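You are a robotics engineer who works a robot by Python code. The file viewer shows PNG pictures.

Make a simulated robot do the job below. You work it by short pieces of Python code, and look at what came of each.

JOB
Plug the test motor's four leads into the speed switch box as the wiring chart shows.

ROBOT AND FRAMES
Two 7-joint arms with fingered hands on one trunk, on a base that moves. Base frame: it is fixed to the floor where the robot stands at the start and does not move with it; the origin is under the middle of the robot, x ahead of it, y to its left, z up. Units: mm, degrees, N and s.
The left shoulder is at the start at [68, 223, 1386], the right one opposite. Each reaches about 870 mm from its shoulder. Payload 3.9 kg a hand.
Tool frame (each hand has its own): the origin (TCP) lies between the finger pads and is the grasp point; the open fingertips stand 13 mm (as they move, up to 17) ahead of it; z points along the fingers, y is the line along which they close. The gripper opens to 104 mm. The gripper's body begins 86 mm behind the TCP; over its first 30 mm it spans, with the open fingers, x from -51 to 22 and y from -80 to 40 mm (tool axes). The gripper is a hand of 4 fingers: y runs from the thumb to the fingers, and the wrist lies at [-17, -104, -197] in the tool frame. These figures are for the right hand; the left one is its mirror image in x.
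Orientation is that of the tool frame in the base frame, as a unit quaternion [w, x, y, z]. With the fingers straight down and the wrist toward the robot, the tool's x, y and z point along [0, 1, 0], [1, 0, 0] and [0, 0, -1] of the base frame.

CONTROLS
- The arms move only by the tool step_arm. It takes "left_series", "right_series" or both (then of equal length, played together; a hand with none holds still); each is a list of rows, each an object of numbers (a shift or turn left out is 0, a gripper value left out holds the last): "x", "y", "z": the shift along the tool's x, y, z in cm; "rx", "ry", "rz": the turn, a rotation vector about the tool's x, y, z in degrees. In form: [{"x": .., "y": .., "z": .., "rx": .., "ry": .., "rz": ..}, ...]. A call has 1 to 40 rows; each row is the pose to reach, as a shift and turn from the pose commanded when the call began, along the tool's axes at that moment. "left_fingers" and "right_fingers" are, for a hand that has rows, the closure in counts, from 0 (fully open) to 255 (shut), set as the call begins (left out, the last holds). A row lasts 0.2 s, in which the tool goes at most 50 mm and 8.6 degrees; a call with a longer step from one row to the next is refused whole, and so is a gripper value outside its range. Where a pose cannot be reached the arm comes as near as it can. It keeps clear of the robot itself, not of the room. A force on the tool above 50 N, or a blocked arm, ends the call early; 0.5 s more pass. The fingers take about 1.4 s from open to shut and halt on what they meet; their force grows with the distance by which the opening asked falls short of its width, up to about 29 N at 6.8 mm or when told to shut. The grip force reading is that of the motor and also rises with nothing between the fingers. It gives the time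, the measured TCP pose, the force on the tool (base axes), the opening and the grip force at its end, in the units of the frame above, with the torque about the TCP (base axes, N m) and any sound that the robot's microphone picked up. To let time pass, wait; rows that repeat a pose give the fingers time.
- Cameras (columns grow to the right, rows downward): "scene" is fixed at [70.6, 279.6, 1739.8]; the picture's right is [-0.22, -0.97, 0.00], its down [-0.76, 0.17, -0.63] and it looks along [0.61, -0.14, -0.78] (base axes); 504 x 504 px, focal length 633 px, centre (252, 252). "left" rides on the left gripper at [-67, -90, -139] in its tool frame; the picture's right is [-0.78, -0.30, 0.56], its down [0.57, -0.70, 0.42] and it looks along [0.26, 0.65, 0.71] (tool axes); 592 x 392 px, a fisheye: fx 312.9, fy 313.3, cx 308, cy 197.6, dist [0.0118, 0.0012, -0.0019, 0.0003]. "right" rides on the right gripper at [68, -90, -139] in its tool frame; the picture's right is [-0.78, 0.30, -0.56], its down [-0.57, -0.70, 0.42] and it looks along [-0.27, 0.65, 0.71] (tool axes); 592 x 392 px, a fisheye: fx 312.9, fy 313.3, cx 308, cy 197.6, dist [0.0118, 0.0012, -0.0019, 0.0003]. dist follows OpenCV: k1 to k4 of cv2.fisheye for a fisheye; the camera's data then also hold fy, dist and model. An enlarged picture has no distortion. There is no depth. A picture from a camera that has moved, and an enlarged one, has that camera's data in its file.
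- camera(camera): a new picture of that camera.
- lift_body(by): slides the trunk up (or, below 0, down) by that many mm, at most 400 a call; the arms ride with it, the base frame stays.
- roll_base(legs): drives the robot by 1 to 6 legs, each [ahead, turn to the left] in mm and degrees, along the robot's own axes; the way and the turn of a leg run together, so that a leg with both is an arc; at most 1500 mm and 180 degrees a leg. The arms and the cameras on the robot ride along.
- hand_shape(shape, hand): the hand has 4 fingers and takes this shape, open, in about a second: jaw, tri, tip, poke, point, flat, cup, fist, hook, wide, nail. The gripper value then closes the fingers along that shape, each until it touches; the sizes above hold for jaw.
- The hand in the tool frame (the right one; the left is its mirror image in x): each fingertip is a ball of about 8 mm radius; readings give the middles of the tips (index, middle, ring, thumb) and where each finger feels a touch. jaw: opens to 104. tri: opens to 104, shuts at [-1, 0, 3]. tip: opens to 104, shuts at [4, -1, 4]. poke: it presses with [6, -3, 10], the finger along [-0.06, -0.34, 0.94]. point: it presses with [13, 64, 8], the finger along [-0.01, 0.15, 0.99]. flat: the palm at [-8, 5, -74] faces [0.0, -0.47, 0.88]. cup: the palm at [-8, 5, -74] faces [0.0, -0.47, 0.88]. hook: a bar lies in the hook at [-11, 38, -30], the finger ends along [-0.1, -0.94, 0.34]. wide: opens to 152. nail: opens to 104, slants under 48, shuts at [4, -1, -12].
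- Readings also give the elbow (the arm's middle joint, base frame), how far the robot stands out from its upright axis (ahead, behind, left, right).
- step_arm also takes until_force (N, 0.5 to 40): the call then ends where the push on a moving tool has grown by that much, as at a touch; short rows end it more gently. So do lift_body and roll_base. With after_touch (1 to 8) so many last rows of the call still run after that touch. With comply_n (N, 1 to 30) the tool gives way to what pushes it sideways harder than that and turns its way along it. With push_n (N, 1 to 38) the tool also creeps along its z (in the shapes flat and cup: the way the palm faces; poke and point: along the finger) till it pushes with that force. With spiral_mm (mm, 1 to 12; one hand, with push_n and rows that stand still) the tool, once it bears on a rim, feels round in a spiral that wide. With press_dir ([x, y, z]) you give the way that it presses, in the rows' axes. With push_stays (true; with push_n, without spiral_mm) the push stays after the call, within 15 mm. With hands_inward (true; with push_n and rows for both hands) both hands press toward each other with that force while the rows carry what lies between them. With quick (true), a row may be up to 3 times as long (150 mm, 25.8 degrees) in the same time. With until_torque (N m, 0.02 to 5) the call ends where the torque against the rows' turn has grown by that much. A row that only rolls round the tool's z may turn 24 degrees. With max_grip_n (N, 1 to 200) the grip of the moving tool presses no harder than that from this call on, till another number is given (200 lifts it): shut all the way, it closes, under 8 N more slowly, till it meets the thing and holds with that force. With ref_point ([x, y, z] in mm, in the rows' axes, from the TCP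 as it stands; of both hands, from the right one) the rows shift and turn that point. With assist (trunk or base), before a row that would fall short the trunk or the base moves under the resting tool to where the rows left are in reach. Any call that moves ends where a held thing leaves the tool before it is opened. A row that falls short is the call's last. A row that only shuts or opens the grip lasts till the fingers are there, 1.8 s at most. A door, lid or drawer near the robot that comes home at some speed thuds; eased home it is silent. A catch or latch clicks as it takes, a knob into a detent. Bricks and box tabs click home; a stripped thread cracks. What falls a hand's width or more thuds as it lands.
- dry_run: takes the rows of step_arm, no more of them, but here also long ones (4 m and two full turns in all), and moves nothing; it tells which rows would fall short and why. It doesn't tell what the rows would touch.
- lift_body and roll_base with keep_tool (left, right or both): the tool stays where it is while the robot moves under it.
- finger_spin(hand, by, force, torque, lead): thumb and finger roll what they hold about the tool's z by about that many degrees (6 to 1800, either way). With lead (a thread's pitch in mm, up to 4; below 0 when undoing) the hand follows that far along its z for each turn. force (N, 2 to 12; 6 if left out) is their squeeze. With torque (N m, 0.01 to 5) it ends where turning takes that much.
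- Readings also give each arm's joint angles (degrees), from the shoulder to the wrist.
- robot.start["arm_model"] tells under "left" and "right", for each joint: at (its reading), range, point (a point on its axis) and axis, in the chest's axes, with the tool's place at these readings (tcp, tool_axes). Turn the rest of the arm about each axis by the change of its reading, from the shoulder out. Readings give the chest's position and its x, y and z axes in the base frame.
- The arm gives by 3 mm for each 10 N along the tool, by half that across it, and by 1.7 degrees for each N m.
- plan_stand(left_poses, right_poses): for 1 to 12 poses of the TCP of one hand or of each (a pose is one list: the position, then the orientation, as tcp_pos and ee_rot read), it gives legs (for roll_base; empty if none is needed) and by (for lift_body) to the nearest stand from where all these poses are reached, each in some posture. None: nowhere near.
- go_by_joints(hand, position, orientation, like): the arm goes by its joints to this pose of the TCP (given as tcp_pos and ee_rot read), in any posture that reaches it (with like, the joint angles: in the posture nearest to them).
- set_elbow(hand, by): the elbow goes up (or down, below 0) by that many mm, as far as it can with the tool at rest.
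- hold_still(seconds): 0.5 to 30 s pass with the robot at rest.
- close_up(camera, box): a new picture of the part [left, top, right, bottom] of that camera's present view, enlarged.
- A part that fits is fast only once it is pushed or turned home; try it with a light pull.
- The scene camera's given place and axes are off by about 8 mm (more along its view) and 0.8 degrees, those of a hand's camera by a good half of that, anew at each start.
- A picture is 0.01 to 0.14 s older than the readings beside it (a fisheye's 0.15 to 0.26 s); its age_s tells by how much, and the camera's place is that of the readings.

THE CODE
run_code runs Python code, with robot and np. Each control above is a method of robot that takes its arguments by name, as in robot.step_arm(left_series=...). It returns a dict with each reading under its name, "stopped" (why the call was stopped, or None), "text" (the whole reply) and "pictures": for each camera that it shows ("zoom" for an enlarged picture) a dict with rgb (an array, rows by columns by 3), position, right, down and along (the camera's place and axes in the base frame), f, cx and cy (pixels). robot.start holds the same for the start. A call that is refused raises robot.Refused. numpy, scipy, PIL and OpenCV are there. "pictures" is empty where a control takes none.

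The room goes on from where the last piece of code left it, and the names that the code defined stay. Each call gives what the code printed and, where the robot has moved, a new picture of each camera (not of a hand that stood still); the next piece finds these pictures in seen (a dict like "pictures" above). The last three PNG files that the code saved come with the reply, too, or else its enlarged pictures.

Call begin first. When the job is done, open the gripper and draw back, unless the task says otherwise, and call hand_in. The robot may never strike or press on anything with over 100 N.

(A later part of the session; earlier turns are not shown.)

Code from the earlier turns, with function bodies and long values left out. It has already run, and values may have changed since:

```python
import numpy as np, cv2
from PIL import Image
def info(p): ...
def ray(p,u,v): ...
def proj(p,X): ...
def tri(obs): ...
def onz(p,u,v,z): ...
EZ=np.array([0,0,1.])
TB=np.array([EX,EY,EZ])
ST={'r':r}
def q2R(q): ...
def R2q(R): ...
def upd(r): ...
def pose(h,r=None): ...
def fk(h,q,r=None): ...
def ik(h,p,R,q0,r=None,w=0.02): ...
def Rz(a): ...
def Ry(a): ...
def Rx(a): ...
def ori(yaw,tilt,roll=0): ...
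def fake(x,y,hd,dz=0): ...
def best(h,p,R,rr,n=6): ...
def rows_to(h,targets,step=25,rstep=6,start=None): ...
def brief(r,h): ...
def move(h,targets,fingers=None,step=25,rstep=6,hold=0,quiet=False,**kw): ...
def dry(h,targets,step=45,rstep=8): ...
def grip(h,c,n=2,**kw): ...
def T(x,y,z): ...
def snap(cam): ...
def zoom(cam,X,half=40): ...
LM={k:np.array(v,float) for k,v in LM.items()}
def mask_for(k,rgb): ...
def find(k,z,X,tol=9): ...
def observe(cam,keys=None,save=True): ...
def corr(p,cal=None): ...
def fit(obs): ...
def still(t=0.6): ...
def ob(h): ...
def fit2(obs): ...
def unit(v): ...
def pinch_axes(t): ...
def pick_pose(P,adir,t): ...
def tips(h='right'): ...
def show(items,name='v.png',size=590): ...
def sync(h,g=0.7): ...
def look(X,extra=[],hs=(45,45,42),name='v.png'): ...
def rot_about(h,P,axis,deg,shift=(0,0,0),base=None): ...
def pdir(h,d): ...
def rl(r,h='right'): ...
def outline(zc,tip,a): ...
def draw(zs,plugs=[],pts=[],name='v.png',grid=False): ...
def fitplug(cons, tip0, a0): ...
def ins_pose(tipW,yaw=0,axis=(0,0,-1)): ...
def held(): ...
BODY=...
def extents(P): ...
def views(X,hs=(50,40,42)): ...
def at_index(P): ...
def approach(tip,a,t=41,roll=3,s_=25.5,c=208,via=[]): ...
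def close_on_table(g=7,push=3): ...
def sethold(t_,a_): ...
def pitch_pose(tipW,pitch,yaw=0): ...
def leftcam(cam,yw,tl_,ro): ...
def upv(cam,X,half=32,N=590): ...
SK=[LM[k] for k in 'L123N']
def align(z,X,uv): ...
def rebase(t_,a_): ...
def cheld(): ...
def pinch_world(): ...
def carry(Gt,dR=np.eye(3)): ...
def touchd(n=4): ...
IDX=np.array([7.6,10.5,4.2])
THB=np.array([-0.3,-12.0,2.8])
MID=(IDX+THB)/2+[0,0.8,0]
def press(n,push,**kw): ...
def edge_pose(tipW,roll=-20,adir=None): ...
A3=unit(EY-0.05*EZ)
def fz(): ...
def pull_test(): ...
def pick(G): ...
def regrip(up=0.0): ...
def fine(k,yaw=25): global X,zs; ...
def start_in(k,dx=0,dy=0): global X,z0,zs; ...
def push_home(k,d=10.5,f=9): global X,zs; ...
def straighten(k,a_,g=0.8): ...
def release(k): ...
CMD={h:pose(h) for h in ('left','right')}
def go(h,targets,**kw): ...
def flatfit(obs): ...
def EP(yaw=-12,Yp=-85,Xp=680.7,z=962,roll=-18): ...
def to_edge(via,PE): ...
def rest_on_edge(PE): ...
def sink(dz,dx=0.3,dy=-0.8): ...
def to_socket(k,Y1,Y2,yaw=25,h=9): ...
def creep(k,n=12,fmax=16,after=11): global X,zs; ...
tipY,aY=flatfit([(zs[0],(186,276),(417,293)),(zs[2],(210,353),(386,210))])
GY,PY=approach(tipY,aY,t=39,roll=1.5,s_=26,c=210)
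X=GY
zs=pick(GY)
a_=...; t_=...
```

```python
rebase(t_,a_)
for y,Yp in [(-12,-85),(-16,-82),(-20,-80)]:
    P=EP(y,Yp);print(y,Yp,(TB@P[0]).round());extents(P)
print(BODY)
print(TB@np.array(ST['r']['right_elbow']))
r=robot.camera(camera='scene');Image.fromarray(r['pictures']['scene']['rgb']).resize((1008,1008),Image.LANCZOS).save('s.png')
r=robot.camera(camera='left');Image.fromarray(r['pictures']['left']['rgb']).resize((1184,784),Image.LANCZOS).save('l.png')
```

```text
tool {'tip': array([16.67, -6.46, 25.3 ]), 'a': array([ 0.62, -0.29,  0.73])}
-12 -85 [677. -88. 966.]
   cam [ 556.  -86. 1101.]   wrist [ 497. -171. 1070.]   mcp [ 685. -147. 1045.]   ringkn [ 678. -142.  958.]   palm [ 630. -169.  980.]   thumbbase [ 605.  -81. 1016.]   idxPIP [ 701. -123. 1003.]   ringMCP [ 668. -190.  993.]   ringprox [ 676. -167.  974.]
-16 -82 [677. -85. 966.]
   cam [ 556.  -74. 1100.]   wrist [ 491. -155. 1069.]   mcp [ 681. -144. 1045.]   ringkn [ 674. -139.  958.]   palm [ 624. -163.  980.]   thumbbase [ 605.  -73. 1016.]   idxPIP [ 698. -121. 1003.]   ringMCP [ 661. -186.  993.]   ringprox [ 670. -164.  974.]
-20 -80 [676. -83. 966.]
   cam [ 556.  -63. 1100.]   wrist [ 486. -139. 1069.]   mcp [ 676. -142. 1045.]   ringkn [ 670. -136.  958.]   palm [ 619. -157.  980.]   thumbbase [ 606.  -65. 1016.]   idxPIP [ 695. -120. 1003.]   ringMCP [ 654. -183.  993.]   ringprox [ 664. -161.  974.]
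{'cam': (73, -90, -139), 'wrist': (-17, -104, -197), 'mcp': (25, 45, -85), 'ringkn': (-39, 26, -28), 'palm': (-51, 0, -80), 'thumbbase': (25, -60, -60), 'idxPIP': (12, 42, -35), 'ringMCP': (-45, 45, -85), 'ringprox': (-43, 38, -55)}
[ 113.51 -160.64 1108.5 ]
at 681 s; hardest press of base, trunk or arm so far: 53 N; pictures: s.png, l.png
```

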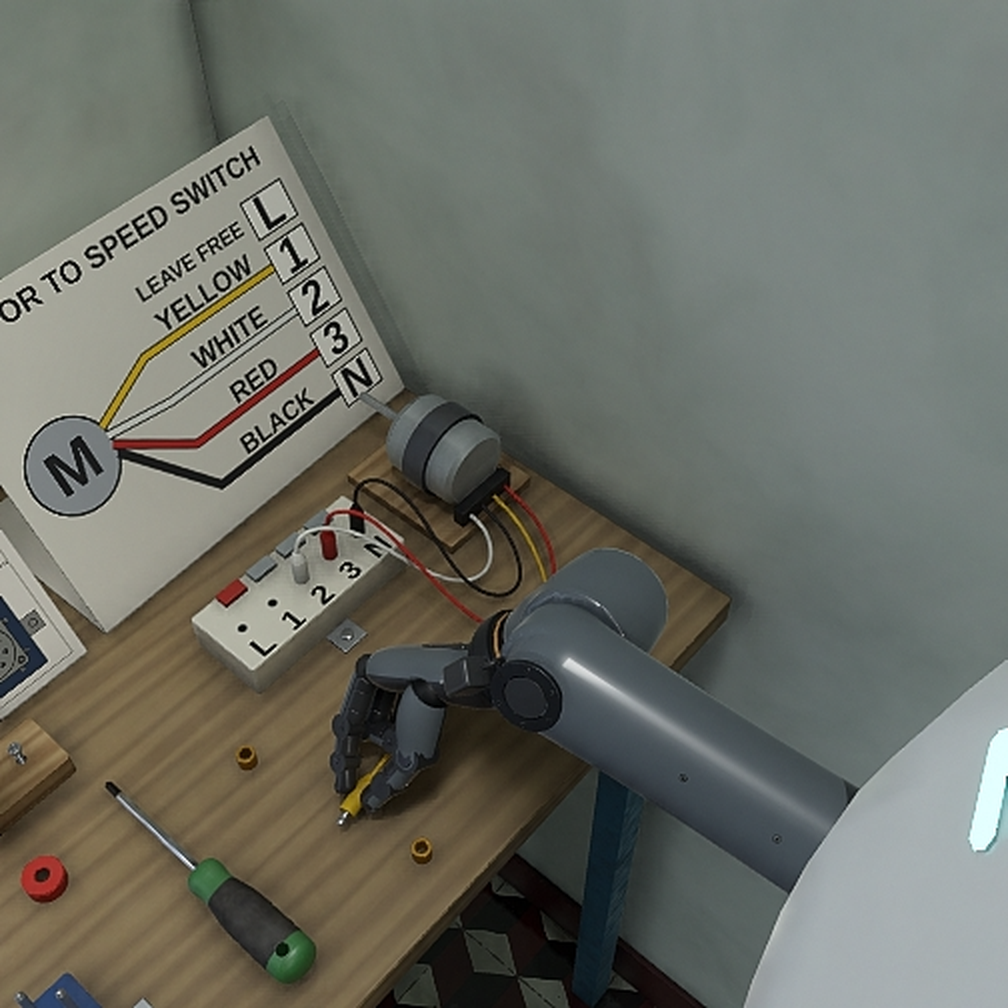

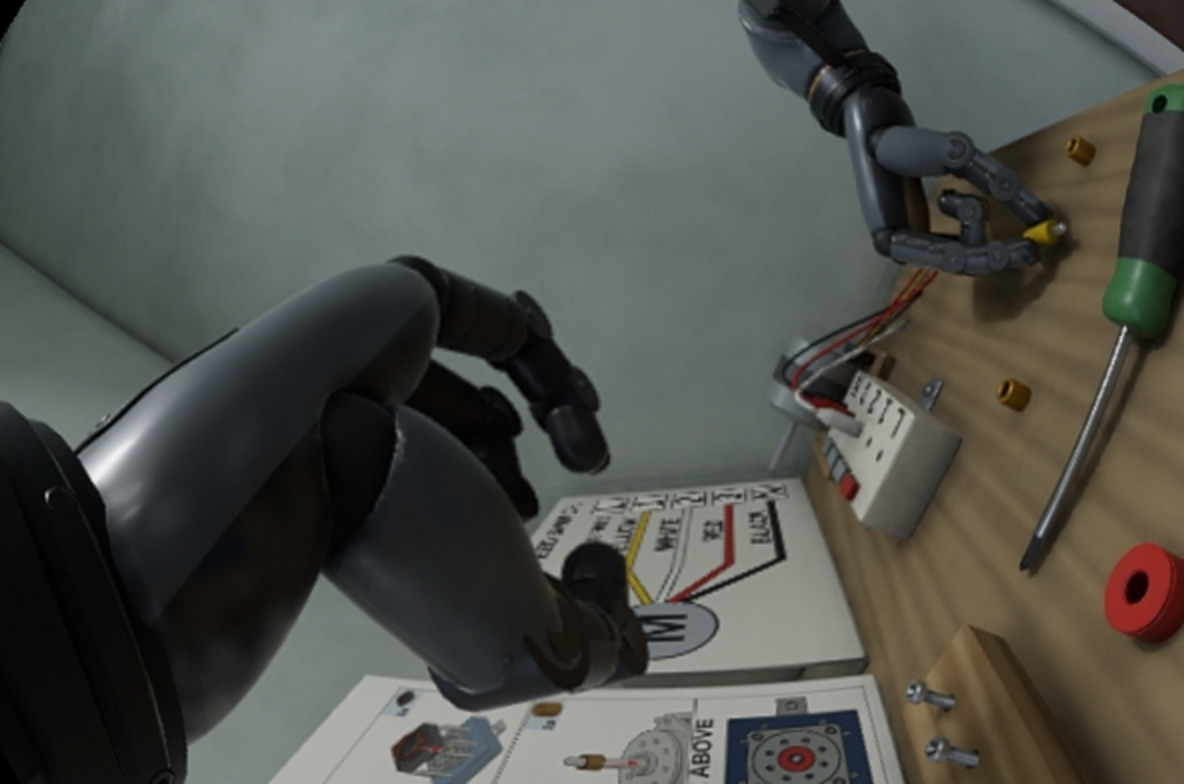

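```python
print(TB@A3)
print(TB@CMD['right'][1])
print(TB@a_, TB@t_)
print(ST['r']['right_fingertips'],ST['r'].get('right_touch'))
for y,Yp,ro in [(-16,-82,-18),(-16,-82,-10),(-16,-82,-25),(-16,-82,-30)]:
    P=EP(y,Yp,roll=ro);print(y,Yp,ro,(TB@P[0]).round());extents(P)
    print((TB@(P[0][:,None]+P[1]@np.array(ST['r']['right_fingertips']).T)).T.round(1) if np.abs(np.array(ST['r']['right_fingertips'])).max()<200 else '')
```

```text
[-0.    1.   -0.05]
[[ 0.25  0.97 -0.05]
 [ 0.75 -0.16  0.64]
 [ 0.61 -0.2  -0.76]]
[-0.16  0.98 -0.12] [555.85 -27.61 931.99]
[[7.5, 9.5, 4.0], [-10.6, -2.5, -53.9], [-30.1, -6.8, -61.7], [0.1, -10.8, 1.9]] [[4.0, 6.0, 6.4], None, None, [0.3, -4.2, 5.2]]
-16 -82 -18 [677. -85. 966.]
   cam [ 556.  -74. 1100.]   wrist [ 491. -155. 1069.]   mcp [ 681. -144. 1045.]   ringkn [ 674. -139.  958.]   palm [ 624. -163.  980.]   thumbbase [ 605.  -73. 1016.]   idxPIP [ 698. -121. 1003.]   ringMCP [ 661. -186.  993.]   ringprox [ 670. -164.  974.]
[[ 688.6  -83.2  969.7]
 [ 646.  -121.7  992.7]
 [ 633.2 -135.7  982.7]
 [ 668.6  -78.   963.1]]
-16 -82 -10 [677. -85. 966.]
   cam [ 576.  -79. 1116.]   wrist [ 507. -158. 1091.]   mcp [ 691. -147. 1042.]   ringkn [ 673. -139.  957.]   palm [ 626. -163.  984.]   thumbbase [ 613.  -75. 1026.]   idxPIP [ 703. -123.  998.]   ringMCP [ 664. -187.  992.]   ringprox [ 671. -164.  972.]
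[[ 689.5  -83.5  968.6]
 [ 650.  -122.7  995.5]
 [ 635.9 -136.3  986.8]
 [ 668.9  -78.   964.9]]
-16 -82 -25 [676. -85. 965.]
   cam [ 541.  -70. 1084.]   wrist [ 481. -153. 1049.]   mcp [ 671. -141. 1047.]   ringkn [ 675. -139.  959.]   palm [ 623. -163.  976.]   thumbbase [ 599.  -72. 1007.]   idxPIP [ 694. -119. 1006.]   ringMCP [ 658. -185.  994.]   ringprox [ 669. -163.  976.]
[[ 687.6  -82.9  970.6]
 [ 642.8 -120.9  989.7]
 [ 631.3 -135.4  978.8]
 [ 668.5  -78.   961.6]]
-16 -82 -30 [676. -85. 965.]
   cam [ 531.  -68. 1072.]   wrist [ 474. -152. 1033.]   mcp [ 664. -139. 1047.]   ringkn [ 675. -139.  960.]   palm [ 622. -163.  973.]   thumbbase [596. -71. 999.]   idxPIP [ 690. -118. 1008.]   ringMCP [ 656. -185.  995.]   ringprox [ 668. -163.  977.]
[[ 686.9  -82.6  971.2]
 [ 640.7 -120.4  987.4]
 [ 630.2 -135.2  975.9]
 [ 668.6  -78.1  960.4]]
at 681 s; hardest press of base, trunk or arm so far: 53 N; pictures: none, as the robot has not moved
```

```python
def EP(yaw=-18,Yp=-83,Xp=680.7,z=962.5,roll=-18):
    A=Rz(yaw)@unit(T(0,1,-0.11));return edge_pose(T(Xp,Yp,z)+A*26.5,roll,A)
p,R=CMD['right']
zs,t_,a_=to_edge([(p+T(0,0,20),R),EP(-10,-82,635,974,-10)],EP())
print(TB@t_,TB@a_,TB@np.array(ST['r']['right_elbow']))
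```

```text
cam [ 556.  -62. 1099.]   wrist [ 489. -143. 1073.]   mcp [ 679. -140. 1050.]   ringkn [ 672. -140.  962.]   palm [ 622. -161.  985.]   thumbbase [ 605.  -68. 1016.]   idxPIP [ 697. -120. 1006.]   ringMCP [ 658. -184. 1000.]   ringprox [ 667. -163.  980.]
right stop: None | T [558.97 -58.98 960.2 ] err [-0.18 -1.59  0.38] [-0.03  0.01  0.01] F [ 0.09 -0.38 -0.55] gap 4.2 grip 4.0 elbowT [ 110. -165. 1107.]
touch [4.4 4.4 5.9] [ 0.1 -4.4  5.7] dist 9.8 gap 4.2 grip 4.0 tips [8.0, 9.3, 3.7] [-0.7, -11.3, 2.5]
right stop: None | T [631.2  -85.44 979.5 ] err [-0.62 -0.25  1.29] [-0.04  0.13  0.  ] F [-0.05  0.09 -0.1 ] gap 5.6 grip 4.4 elbowT [ 119. -152. 1103.]
touch [3.9 4.9 6.3] [ 0.7 -5.2  5. ] dist 10.7 gap 5.2 grip 3.6 tips [8.0, 9.3, 3.7] [0.0, -11.5, 3.8]
right stop: None | T [675.33 -86.5  973.6 ] err [-1.23 -0.91  0.33] [ 0.1  -0.06 -0.26] F [-0.13 -0.03 -0.18] gap 4.9 grip 4.4 elbowT [ 142. -143. 1099.]
touch [3.7 4.4 6. ] [ 0.  -3.9  4.3] dist 9.2 gap 4.9 grip 4.4 tips [8.0, 9.3, 3.7] [-0.1, -9.6, 1.9]
[688.84 -57.95 966.6 ] [ 0.31  0.95 -0.11] [ 141.8  -142.76 1098.6 ]
at 693 s; hardest press of base, trunk or arm so far: 53 N; pictures: scene, right, v.png
```

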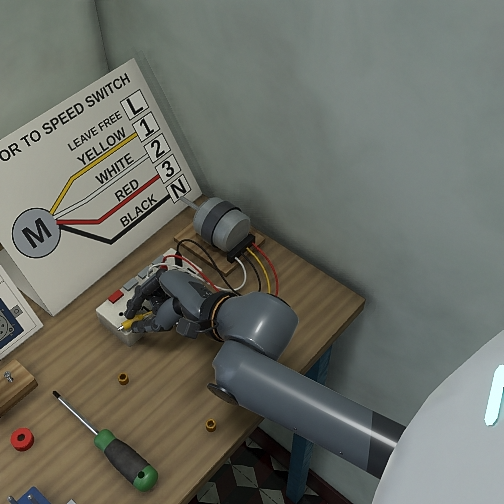

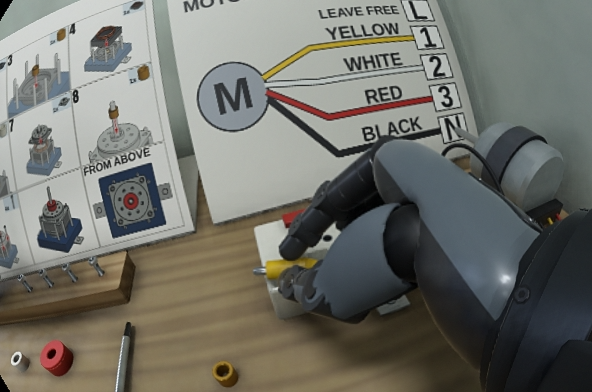

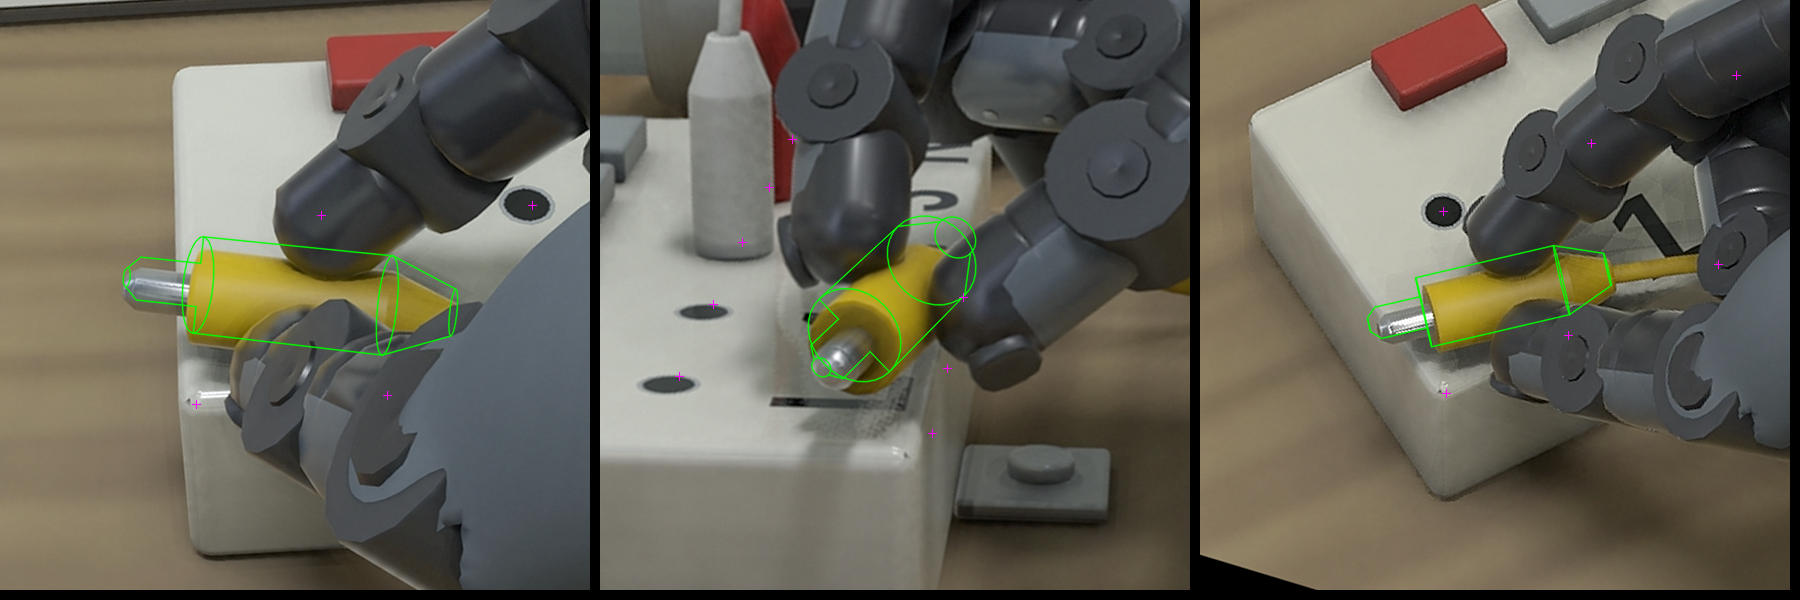

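```python
align(zs[1],LM['L'],(67,384));align(zs[0],LM['1'],(528,205))
t_,a_=fitplug([(zs[0],'pt',135,287,1.8),(zs[0],'pt',198,297,9.5),(zs[0],'ln',260,256,6),(zs[0],'ln',375,267,6),(zs[0],'ln',215,345,6),(zs[1],'pt',234,372,1.8),(zs[1],'pt',255,347,9.5),(zs[2],'pt',185,327,1.8),(zs[2],'pt',232,318,9.5),(zs[2],'pt',412,273,41.3)],t_,a_)
print(TB@t_,TB@a_);rebase(t_,a_);draw(zs,[(t_,a_)],SK)
P=EP(Xp=681);print((TB@P[0]).round(1),(TB@CMD['right'][0]).round(1));extents(P)
```

```text
fit res [ 0.1 -0.5 -0.2  0.1 -0.   0.1 -0.3 -0.1 -0.2  0.3  0.1  0.4  0.   0.   0.1 -0.3 -0.2 -0.2 -0.1  0.3 -0.1 -0.2  0.2 -0.1]
[686.88 -58.24 966.67] [ 0.26  0.97 -0.05]
tool {'tip': array([15.94, -7.89, 24.13]), 'a': array([ 0.66, -0.34,  0.67])}
[677.5 -84.3 968. ] [676.6 -85.6 973.3]
   cam [ 561.  -46. 1101.]   wrist [ 489. -124. 1081.]   mcp [ 678. -133. 1054.]   ringkn [ 670. -138.  967.]   palm [ 619. -155.  992.]   thumbbase [ 608.  -60. 1017.]   idxPIP [ 697. -117. 1009.]   ringMCP [ 654. -180. 1008.]   ringprox [ 664. -160.  986.]
at 693 s; hardest press of base, trunk or arm so far: 53 N; pictures: v.png
```

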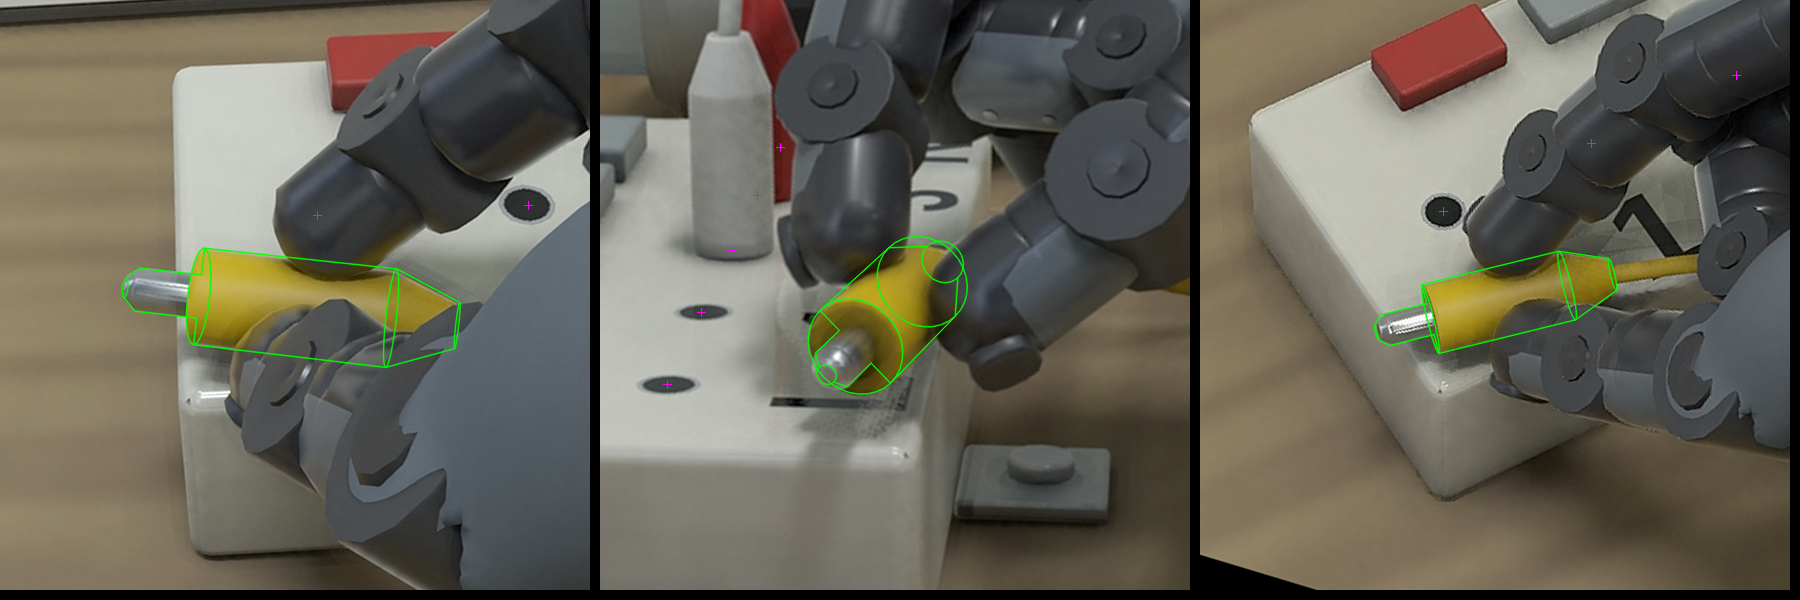

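```python
def EP(yaw=-15,Yp=-84,Xp=680.7,z=962,roll=-18):
    A=Rz(yaw)@A3;return edge_pose(T(Xp,Yp,z)+A*26.5,roll,A)
P=EP(Xp=681.2);print((TB@P[0]).round(1));extents(P)
zs=rest_on_edge(P)
```

```text
[677.8 -85.8 967.4]
   cam [ 560.  -62. 1103.]   wrist [ 492. -143. 1078.]   mcp [ 681. -140. 1051.]   ringkn [ 673. -140.  963.]   palm [ 623. -161.  987.]   thumbbase [ 608.  -68. 1018.]   idxPIP [ 699. -120. 1006.]   ringMCP [ 659. -185. 1001.]   ringprox [ 669. -164.  981.]
right stop: None | T [676.98 -85.61 971.4 ] err [-0.79  0.16  0.99] [-0.39 -0.28 -0.11] F [ 0.27  0.33 -0.01] gap 4.9 grip 4.3 elbowT [ 144. -143. 1102.]
2.0 [-0.26  0.44  1.2 ]
[[684.37 -83.1  973.79]
 [671.83 -80.18 967.93]]
at 696 s; hardest press of base, trunk or arm so far: 53 N; pictures: scene, v.png
```

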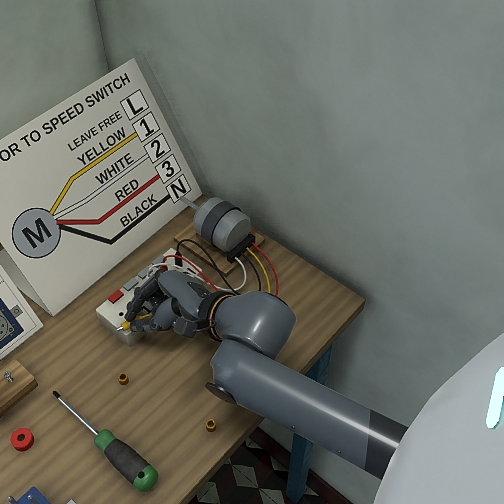

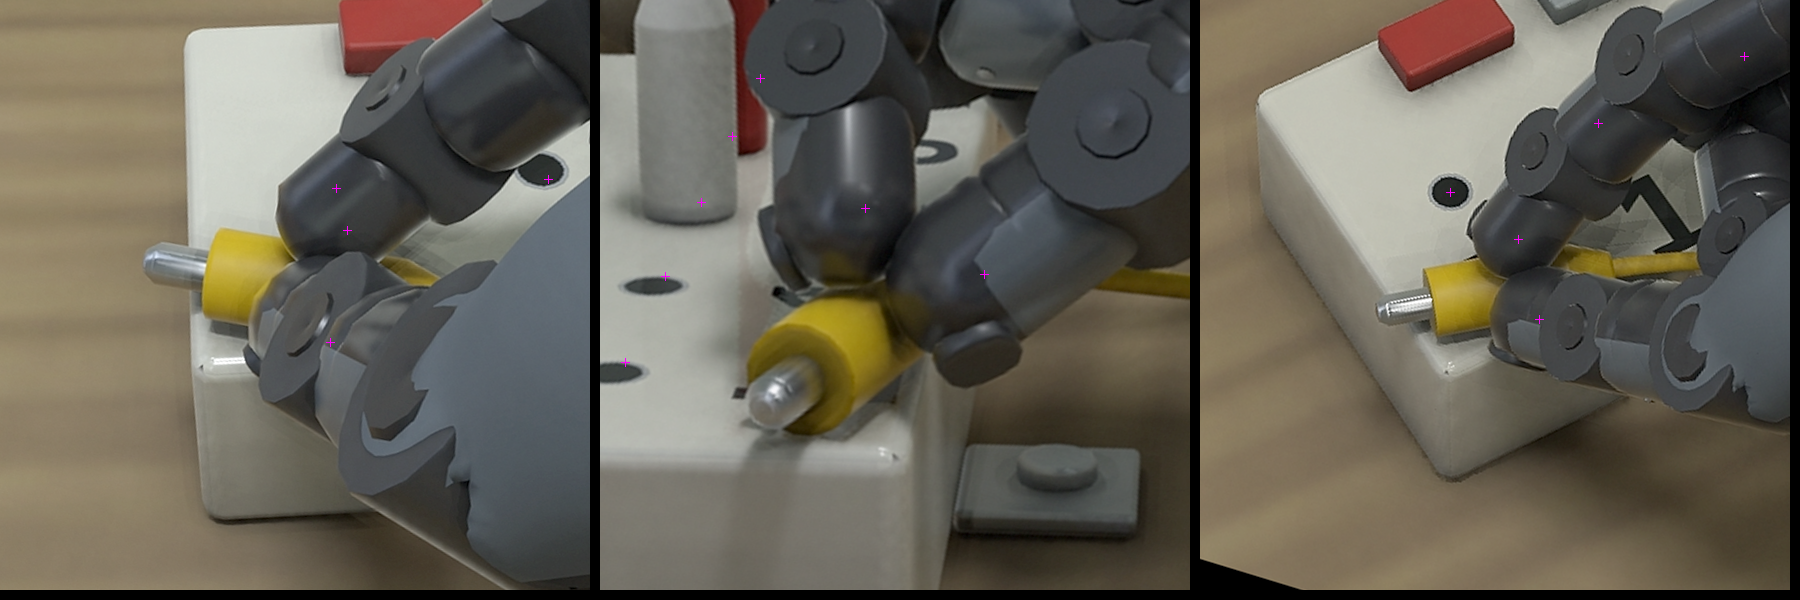

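```python
align(zs[1],LM['1'],(53,286));align(zs[0],LM['1'],(541,170))
t_,a_=fitplug([(zs[0],'pt',156,262,1.8),(zs[0],'pt',215,274,9.5),(zs[1],'pt',171,403,1.8),(zs[1],'pt',201,376,9.5),(zs[2],'pt',185,309,1.8),(zs[2],'pt',230,302,9.5),(zs[2],'pt',412,264,41.3)],t_,a_)
print(TB@t_,TB@a_,'pinch pt',TB@(t_-a_*26.5));draw(zs,[(t_,a_)],SK)
print(TB@pinch_world(),TB@pose('right')[0],TB@CMD['right'][0]);print(IDX,THB,MID)
rl(ST['r'])
```

```text
fit res [ 0.1 -0.2 -0.1  0.2  0.1  0.2 -0.  -0.   0.  -0.1 -0.1  0.  -0.2 -0.  -0.1  0.1  0.2  0.1 -0.1  0.1 -0.1]
[690.79 -58.8  961.26] [ 0.3   0.95 -0.04] pinch pt [682.88 -84.07 962.42]
[680.66 -81.63 969.54] [676.3  -85.85 969.8 ] [677.77 -85.77 969.41]
[ 7.6 10.5  4.2] [ -0.3 -12.    2.8] [3.65 0.05 3.5 ]
{'ft_force': [-0.2, -0.4, 2.1], 'mean force': [-0.47, 0.2, 1.2], 'wrist_torque': [0.02, -0.03, -0.03], 'finger_gap': 3.7, 'grip_force': 4.0, 'fingertips': [[7.1, 5.6, 2.6], [-10.6, -2.5, -53.9], [-30.1, -6.8, -61.7], [0.9, -7.1, 2.1]], 'touch': [[2.7, 3.4, 6.6], None, None, [0.1, -0.4, 6.1]]} None
at 696 s; hardest press of base, trunk or arm so far: 53 N; pictures: v.png
```

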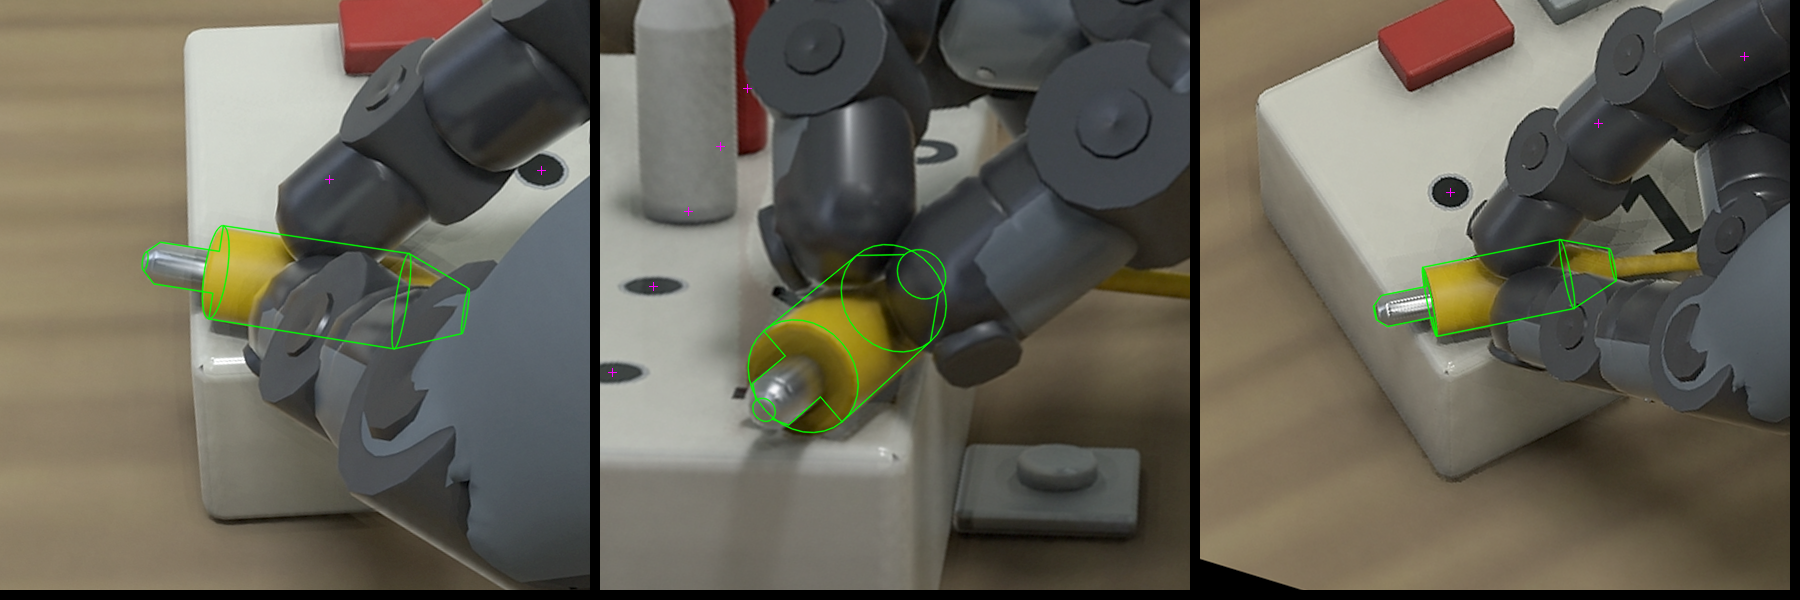

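```python
zs=sink(7.0,dx=1.0,dy=-0.8)
```

```text
right c 226 gap 13.1 grip 0.0 tips [[7.2, 11.8, 3.9], [-11.3, -4.2, -45.7], [-30.5, -5.8, -54.2], [0.4, -15.3, 3.0]] F [0.5, 0.6, -1.3] None
right stop: stopped in row 8 (right hand): the force on the tool changed by as much as was asked; the commanded pose now lies on the row's line, as far along as the tool got | T [678.23 -86.78 966.7 ] err [-0.55 -0.21  4.29] [-0.25 -0.51 -0.05] F [ 0.65 -0.28  2.04] gap 11.3 grip 0.0 elbowT [ 145. -141. 1101.]
{'ft_force': [1.1, -0.6, 1.8], 'mean force': [0.69, 0.16, 2.04], 'wrist_torque': [0.02, 0.0, 0.03], 'finger_gap': 11.3, 'grip_force': 0.0, 'fingertips': [[7.6, 11.6, 5.0], [-11.3, -4.2, -45.7], [-30.5, -5.8, -54.2], [0.4, -15.3, 3.0]], 'touch': [[4.9, 8.4, 6.7], None, None, None]} None
[[ 692.49  -85.8   970.31]
 [ 648.89 -115.67  989.9 ]
 [ 637.45 -131.52  982.08]
 [ 667.37  -76.37  962.6 ]]
at 699 s; hardest press of base, trunk or arm so far: 53 N; pictures: scene, right, b.png
```

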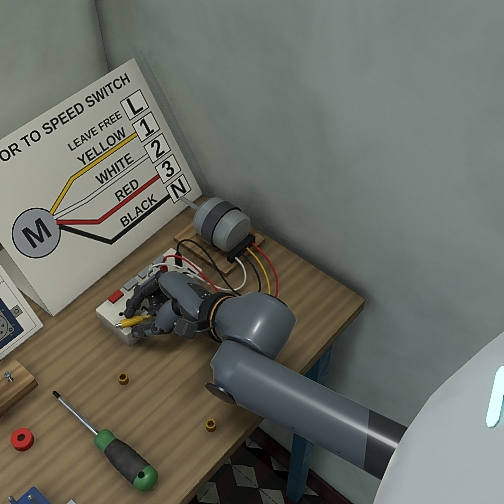

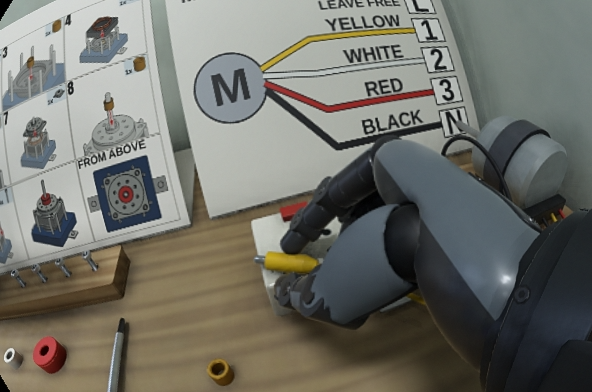

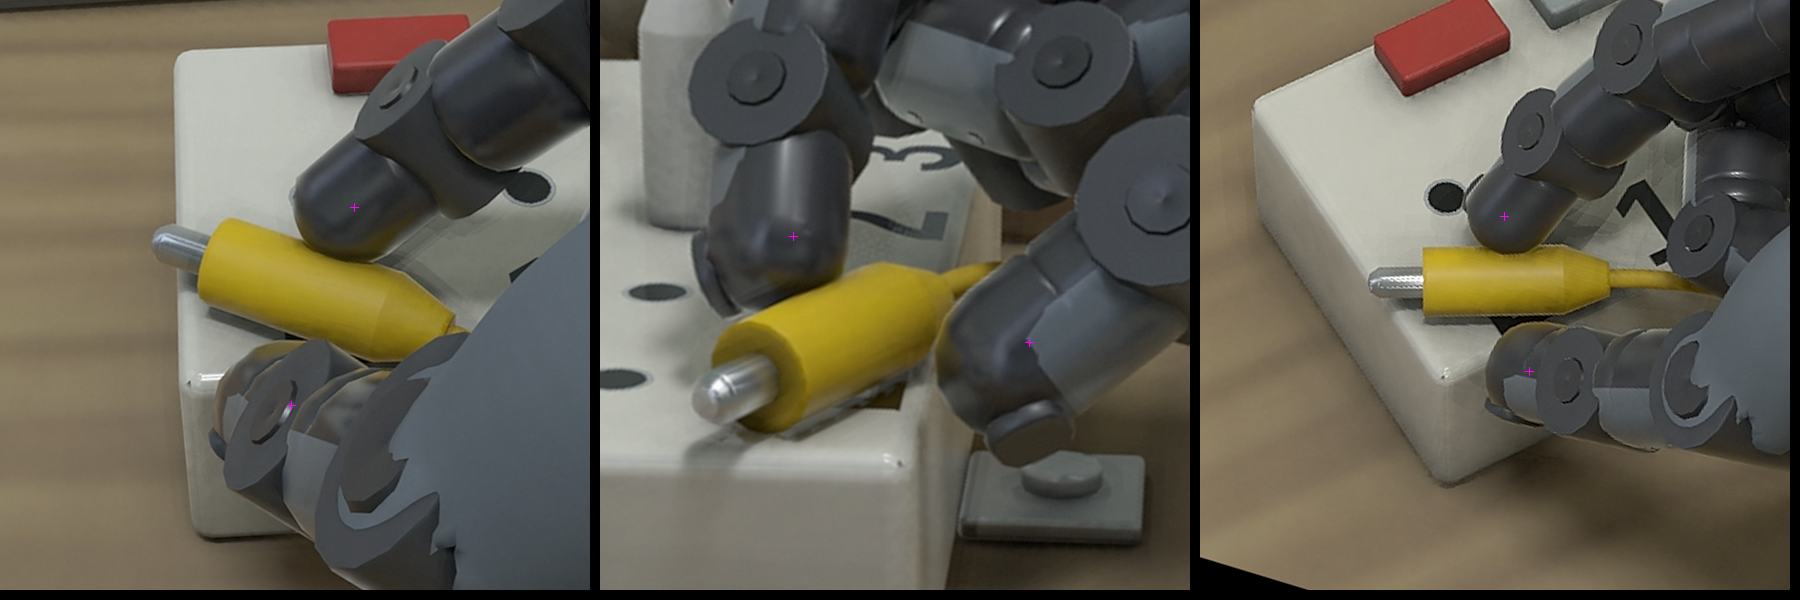

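```python
align(zs[1],LM['1'],(57,292));align(zs[0],LM['1'],(530,187))
t_,a_=fitplug([(zs[0],'pt',164,244,1.8),(zs[0],'pt',215,260,9.5),(zs[0],'pt',450,327,41.3),(zs[1],'pt',115,395,1.8),(zs[1],'pt',160,376,9.5),(zs[1],'pt',345,287,41.3),(zs[2],'pt',178,282,1.8),(zs[2],'pt',224,282,9.5),(zs[2],'pt',410,279,41.3)],t_,a_)
print(TB@t_,TB@a_,'pinch pt',TB@(t_-a_*26.5));draw(zs,[(t_,a_)],SK+list(tips()[[0,3]]))
print(TB@pinch_world(),TB@pose('right')[0],TB@CMD['right'][0])
# actual tip ball centres from the pictures
def tri(obs):
    A=np.zeros((3,3));b=np.zeros(3)
    for z,u,v in obs:
        p,d=ray(corr(z),u,v);M=np.eye(3)-np.outer(d,d);A+=M;b+=M@p
    return np.linalg.solve(A,b)
print('idx',TB@tri([(zs[0],350,205),(zs[1],178,240),(zs[2],306,213)]))
print('thb',TB@tri([(zs[0],278,402),(zs[1],410,352),(zs[2],327,362)]))
```

```text
fit res [ 0.4 -0.3  0.1  0.4 -0.4  0.  -0.6 -0.1 -0.6 -0.2 -0.1 -0.2 -0.2 -0.3  0.3  0.5  0.3  0.5 -0.2  0.2 -0.1 -0.1  0.4 -0.   0.   0.4  0. ]
[697.25 -61.5  961.45] [ 0.49  0.87 -0.04] pinch pt [684.14 -84.5  962.54]
[681.12 -82.64 966.84] [678.23 -86.78 966.7 ] [678.23 -86.78 966.7 ]
idx [692.77 -86.44 970.58]
thb [668.27 -76.37 962.73]
at 699 s; hardest press of base, trunk or arm so far: 53 N; pictures: v.png
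```

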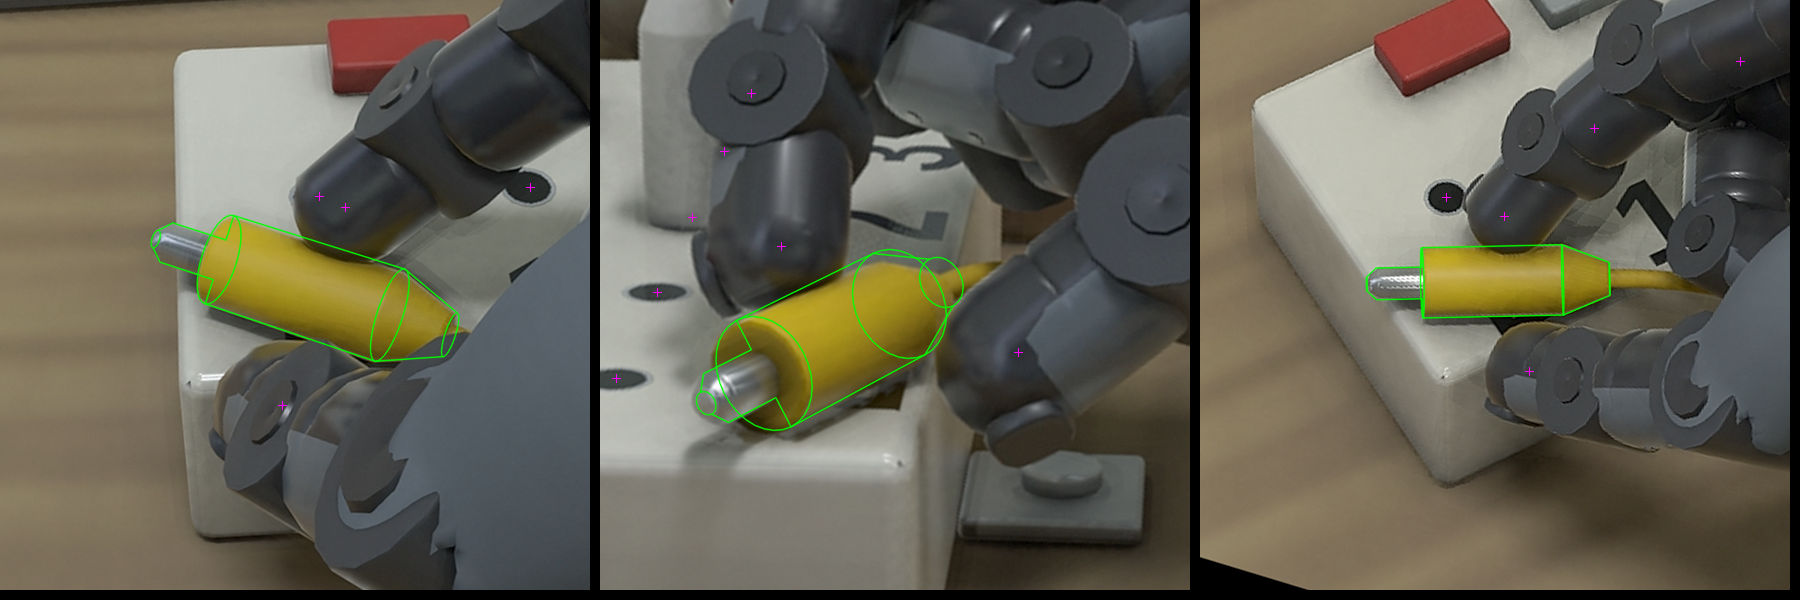

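```python
n=T(0.87,-0.49,0)
p,R=CMD['right'];go('right',[(p+[0,0,1.5],R)],quiet=True,wait=0)
grip('right',217,n=2)
P=rot_about('right',pinch_world(),EZ,-5)
go('right',[(P[0]+n*2.6-a_*0.8,P[1])],step=1.5,rstep=1.5)
print((TB@tips().T).T[[0,3]])
p,R=CMD['right']
r=go('right',[(p+T(0,0,-6),R)],step=0.8,until_force=2.5);rl(ST['r'])
X=pinch_world()+T(0,5,0)
zs=[upv('right',X,36),upv('left',X,30),upv('scene',X,50)];draw(zs,[],list(tips()[[0,3]]),name='b.png');print((TB@tips().T).T[[0,3]])
```

```text
right c 217 gap 17.2 grip 0.2 tips [[7.9, 14.2, 4.2], [-11.3, -4.2, -45.7], [-30.5, -5.8, -54.2], [0.1, -17.4, 2.8]] F [0.0, -0.3, -0.2] None
right stop: None | T [677.46 -88.33 966.3 ] err [-2.29  0.16 -1.93] [ 0.27  0.53 -0.22] F [0.15 0.31 0.17] gap 17.3 grip 0.1 elbowT [ 141. -133. 1099.]
[[693.73 -90.93 970.4 ]
 [665.74 -75.9  961.98]]
right stop: None | T [678.84 -88.98 961.3 ] err [-0.9  -0.5  -0.93] [ 0.37  0.51 -0.11] F [ 0.15 -0.22  0.04] gap 17.3 grip 0.0 elbowT [ 149. -139. 1102.]
{'ft_force': [0.3, 0.4, 0.6], 'mean force': [0.25, -0.09, 0.04], 'wrist_torque': [0.02, 0.02, 0.0], 'finger_gap': 17.3, 'grip_force': 0.0, 'fingertips': [[7.4, 14.6, 4.5], [-11.3, -4.2, -45.7], [-30.5, -5.8, -54.2], [0.1, -17.4, 2.8]]} None
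[[695.11 -91.55 965.4 ]
 [667.1  -76.56 957.  ]]
at 705 s; hardest press of base, trunk or arm so far: 53 N; pictures: scene, right, b.png
```

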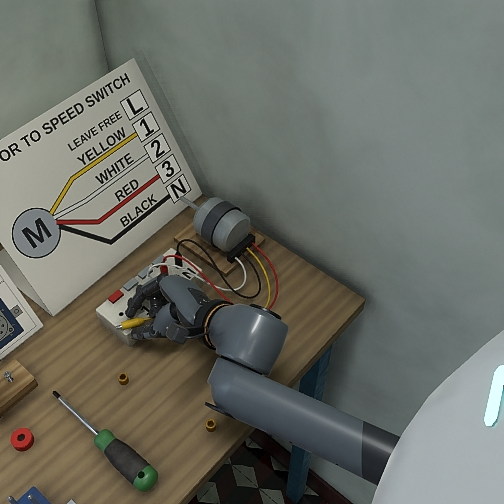

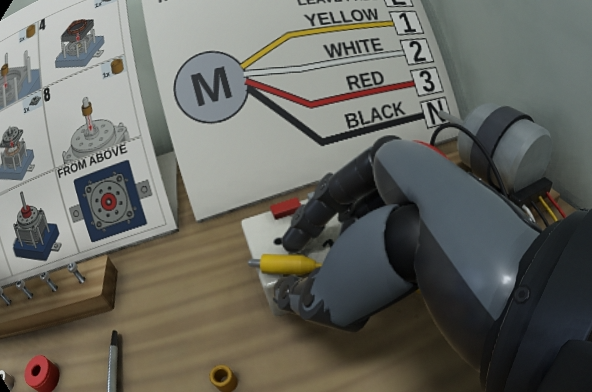

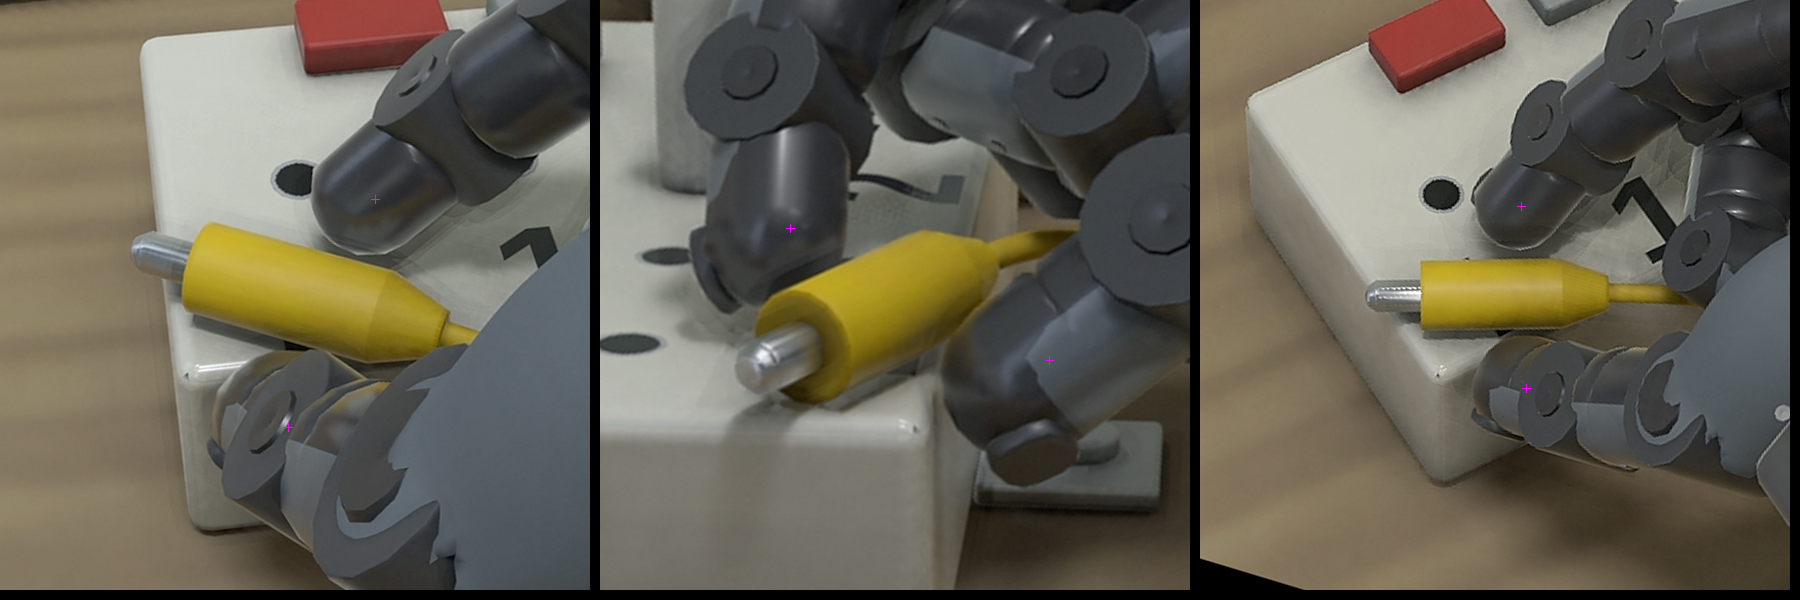

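```python
p,R=CMD['right'];go('right',[(p+[0,0,1.0]-n*0.4,R)],quiet=True,wait=0)
grip('right',226,n=2);print((TB@tips().T).T[[0,3]])
m=regrip(0.0)
X=pinch_world()+T(0,5,0)
zs=[upv('right',X,36),upv('left',X,30),upv('scene',X,50)];draw(zs,[],list(tips()[[0,3]]),name='b.png');print((TB@tips().T).T[[0,3]])
```

```text
right c 226 gap 12.1 grip 7.8 tips [[7.3, 10.9, 2.9], [-11.4, -3.0, -54.0], [-30.0, -6.9, -62.0], [-0.7, -10.8, 2.3]] F [-1.5, -0.8, 0.2] None
[[689.97 -88.95 967.01]
 [670.1  -80.41 958.81]]
right c 255 gap 12.0 grip 8.9 tips [[7.3, 10.9, 2.9], [-10.9, -1.7, -56.5], [-29.5, -5.2, -63.9], [-0.7, -10.8, 2.3]] F [-1.8, 0.1, 0.5] None
touch [5.95 5.55 3.  ] [ 0.75 -6.1   2.7 ] dist 12.8 gap 12.2 grip 8.8 tips [7.3, 10.9, 2.9] [-0.3, -10.9, 2.2]
right stop: None | T [679.69 -89.35 965.7 ] err [ 0.29 -1.07 -1.53] [ 0.31  0.61 -0.01] F [-0.14  0.   -0.18] gap 12.3 grip 8.8 elbowT [ 142. -146. 1102.]
touch [6.17 6.2  2.7 ] [ 1.83 -4.77  2.33] dist 11.8 gap 12.7 grip 9.4 tips [7.3, 10.9, 2.9] [0.5, -11.2, 1.6]
[[692.19 -90.48 970.24]
 [672.12 -81.29 963.25]]
at 712 s; hardest press of base, trunk or arm so far: 53 N; pictures: scene, right, b.png
```

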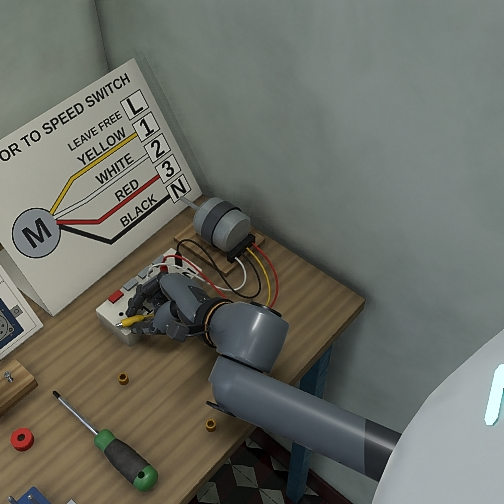

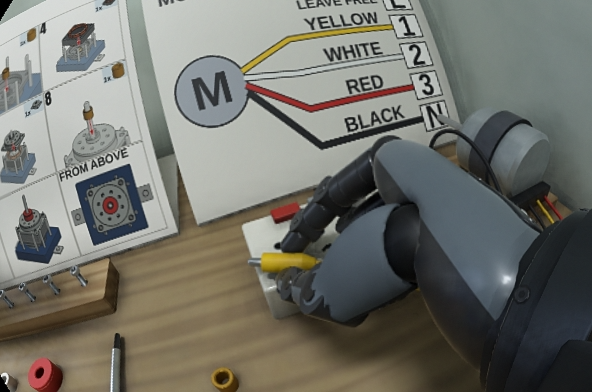

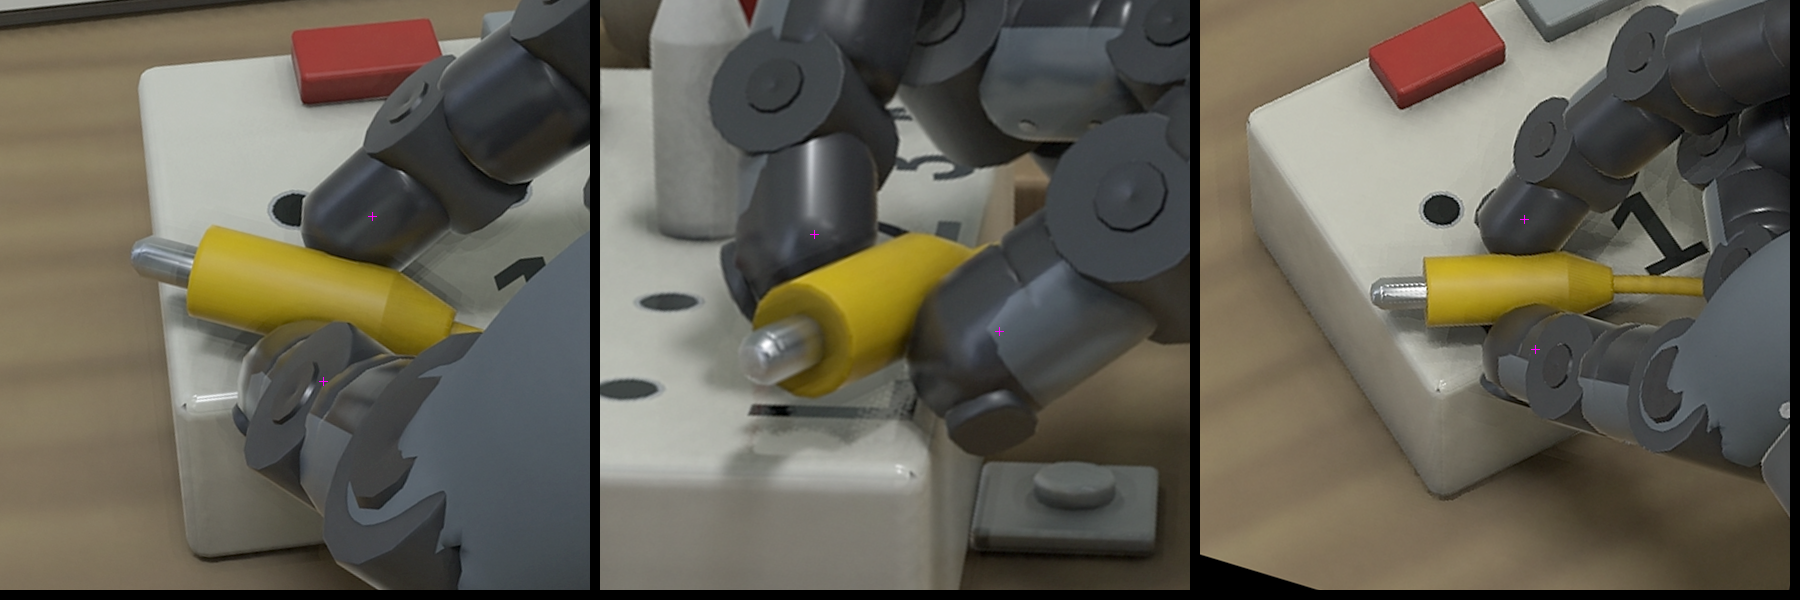

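```python
r=upd(robot.step_arm(right_series=[dict(x=0)]*4,right_fingers=255,max_grip_n=13));m=touchd(3)
X=pinch_world()+T(0,5,0)
zs=[upv('right',X,36),upv('left',X,30),upv('scene',X,50)];draw(zs,[],SK,name='b.png')
```

```text
touch [5.83 5.8  3.  ] [ 2.03 -5.03  2.4 ] dist 11.5 gap 10.5 grip 13.1 tips [7.3, 10.9, 2.9] [-0.6, -10.2, 2.0]
at 714 s; hardest press of base, trunk or arm so far: 53 N; pictures: scene, b.png
```

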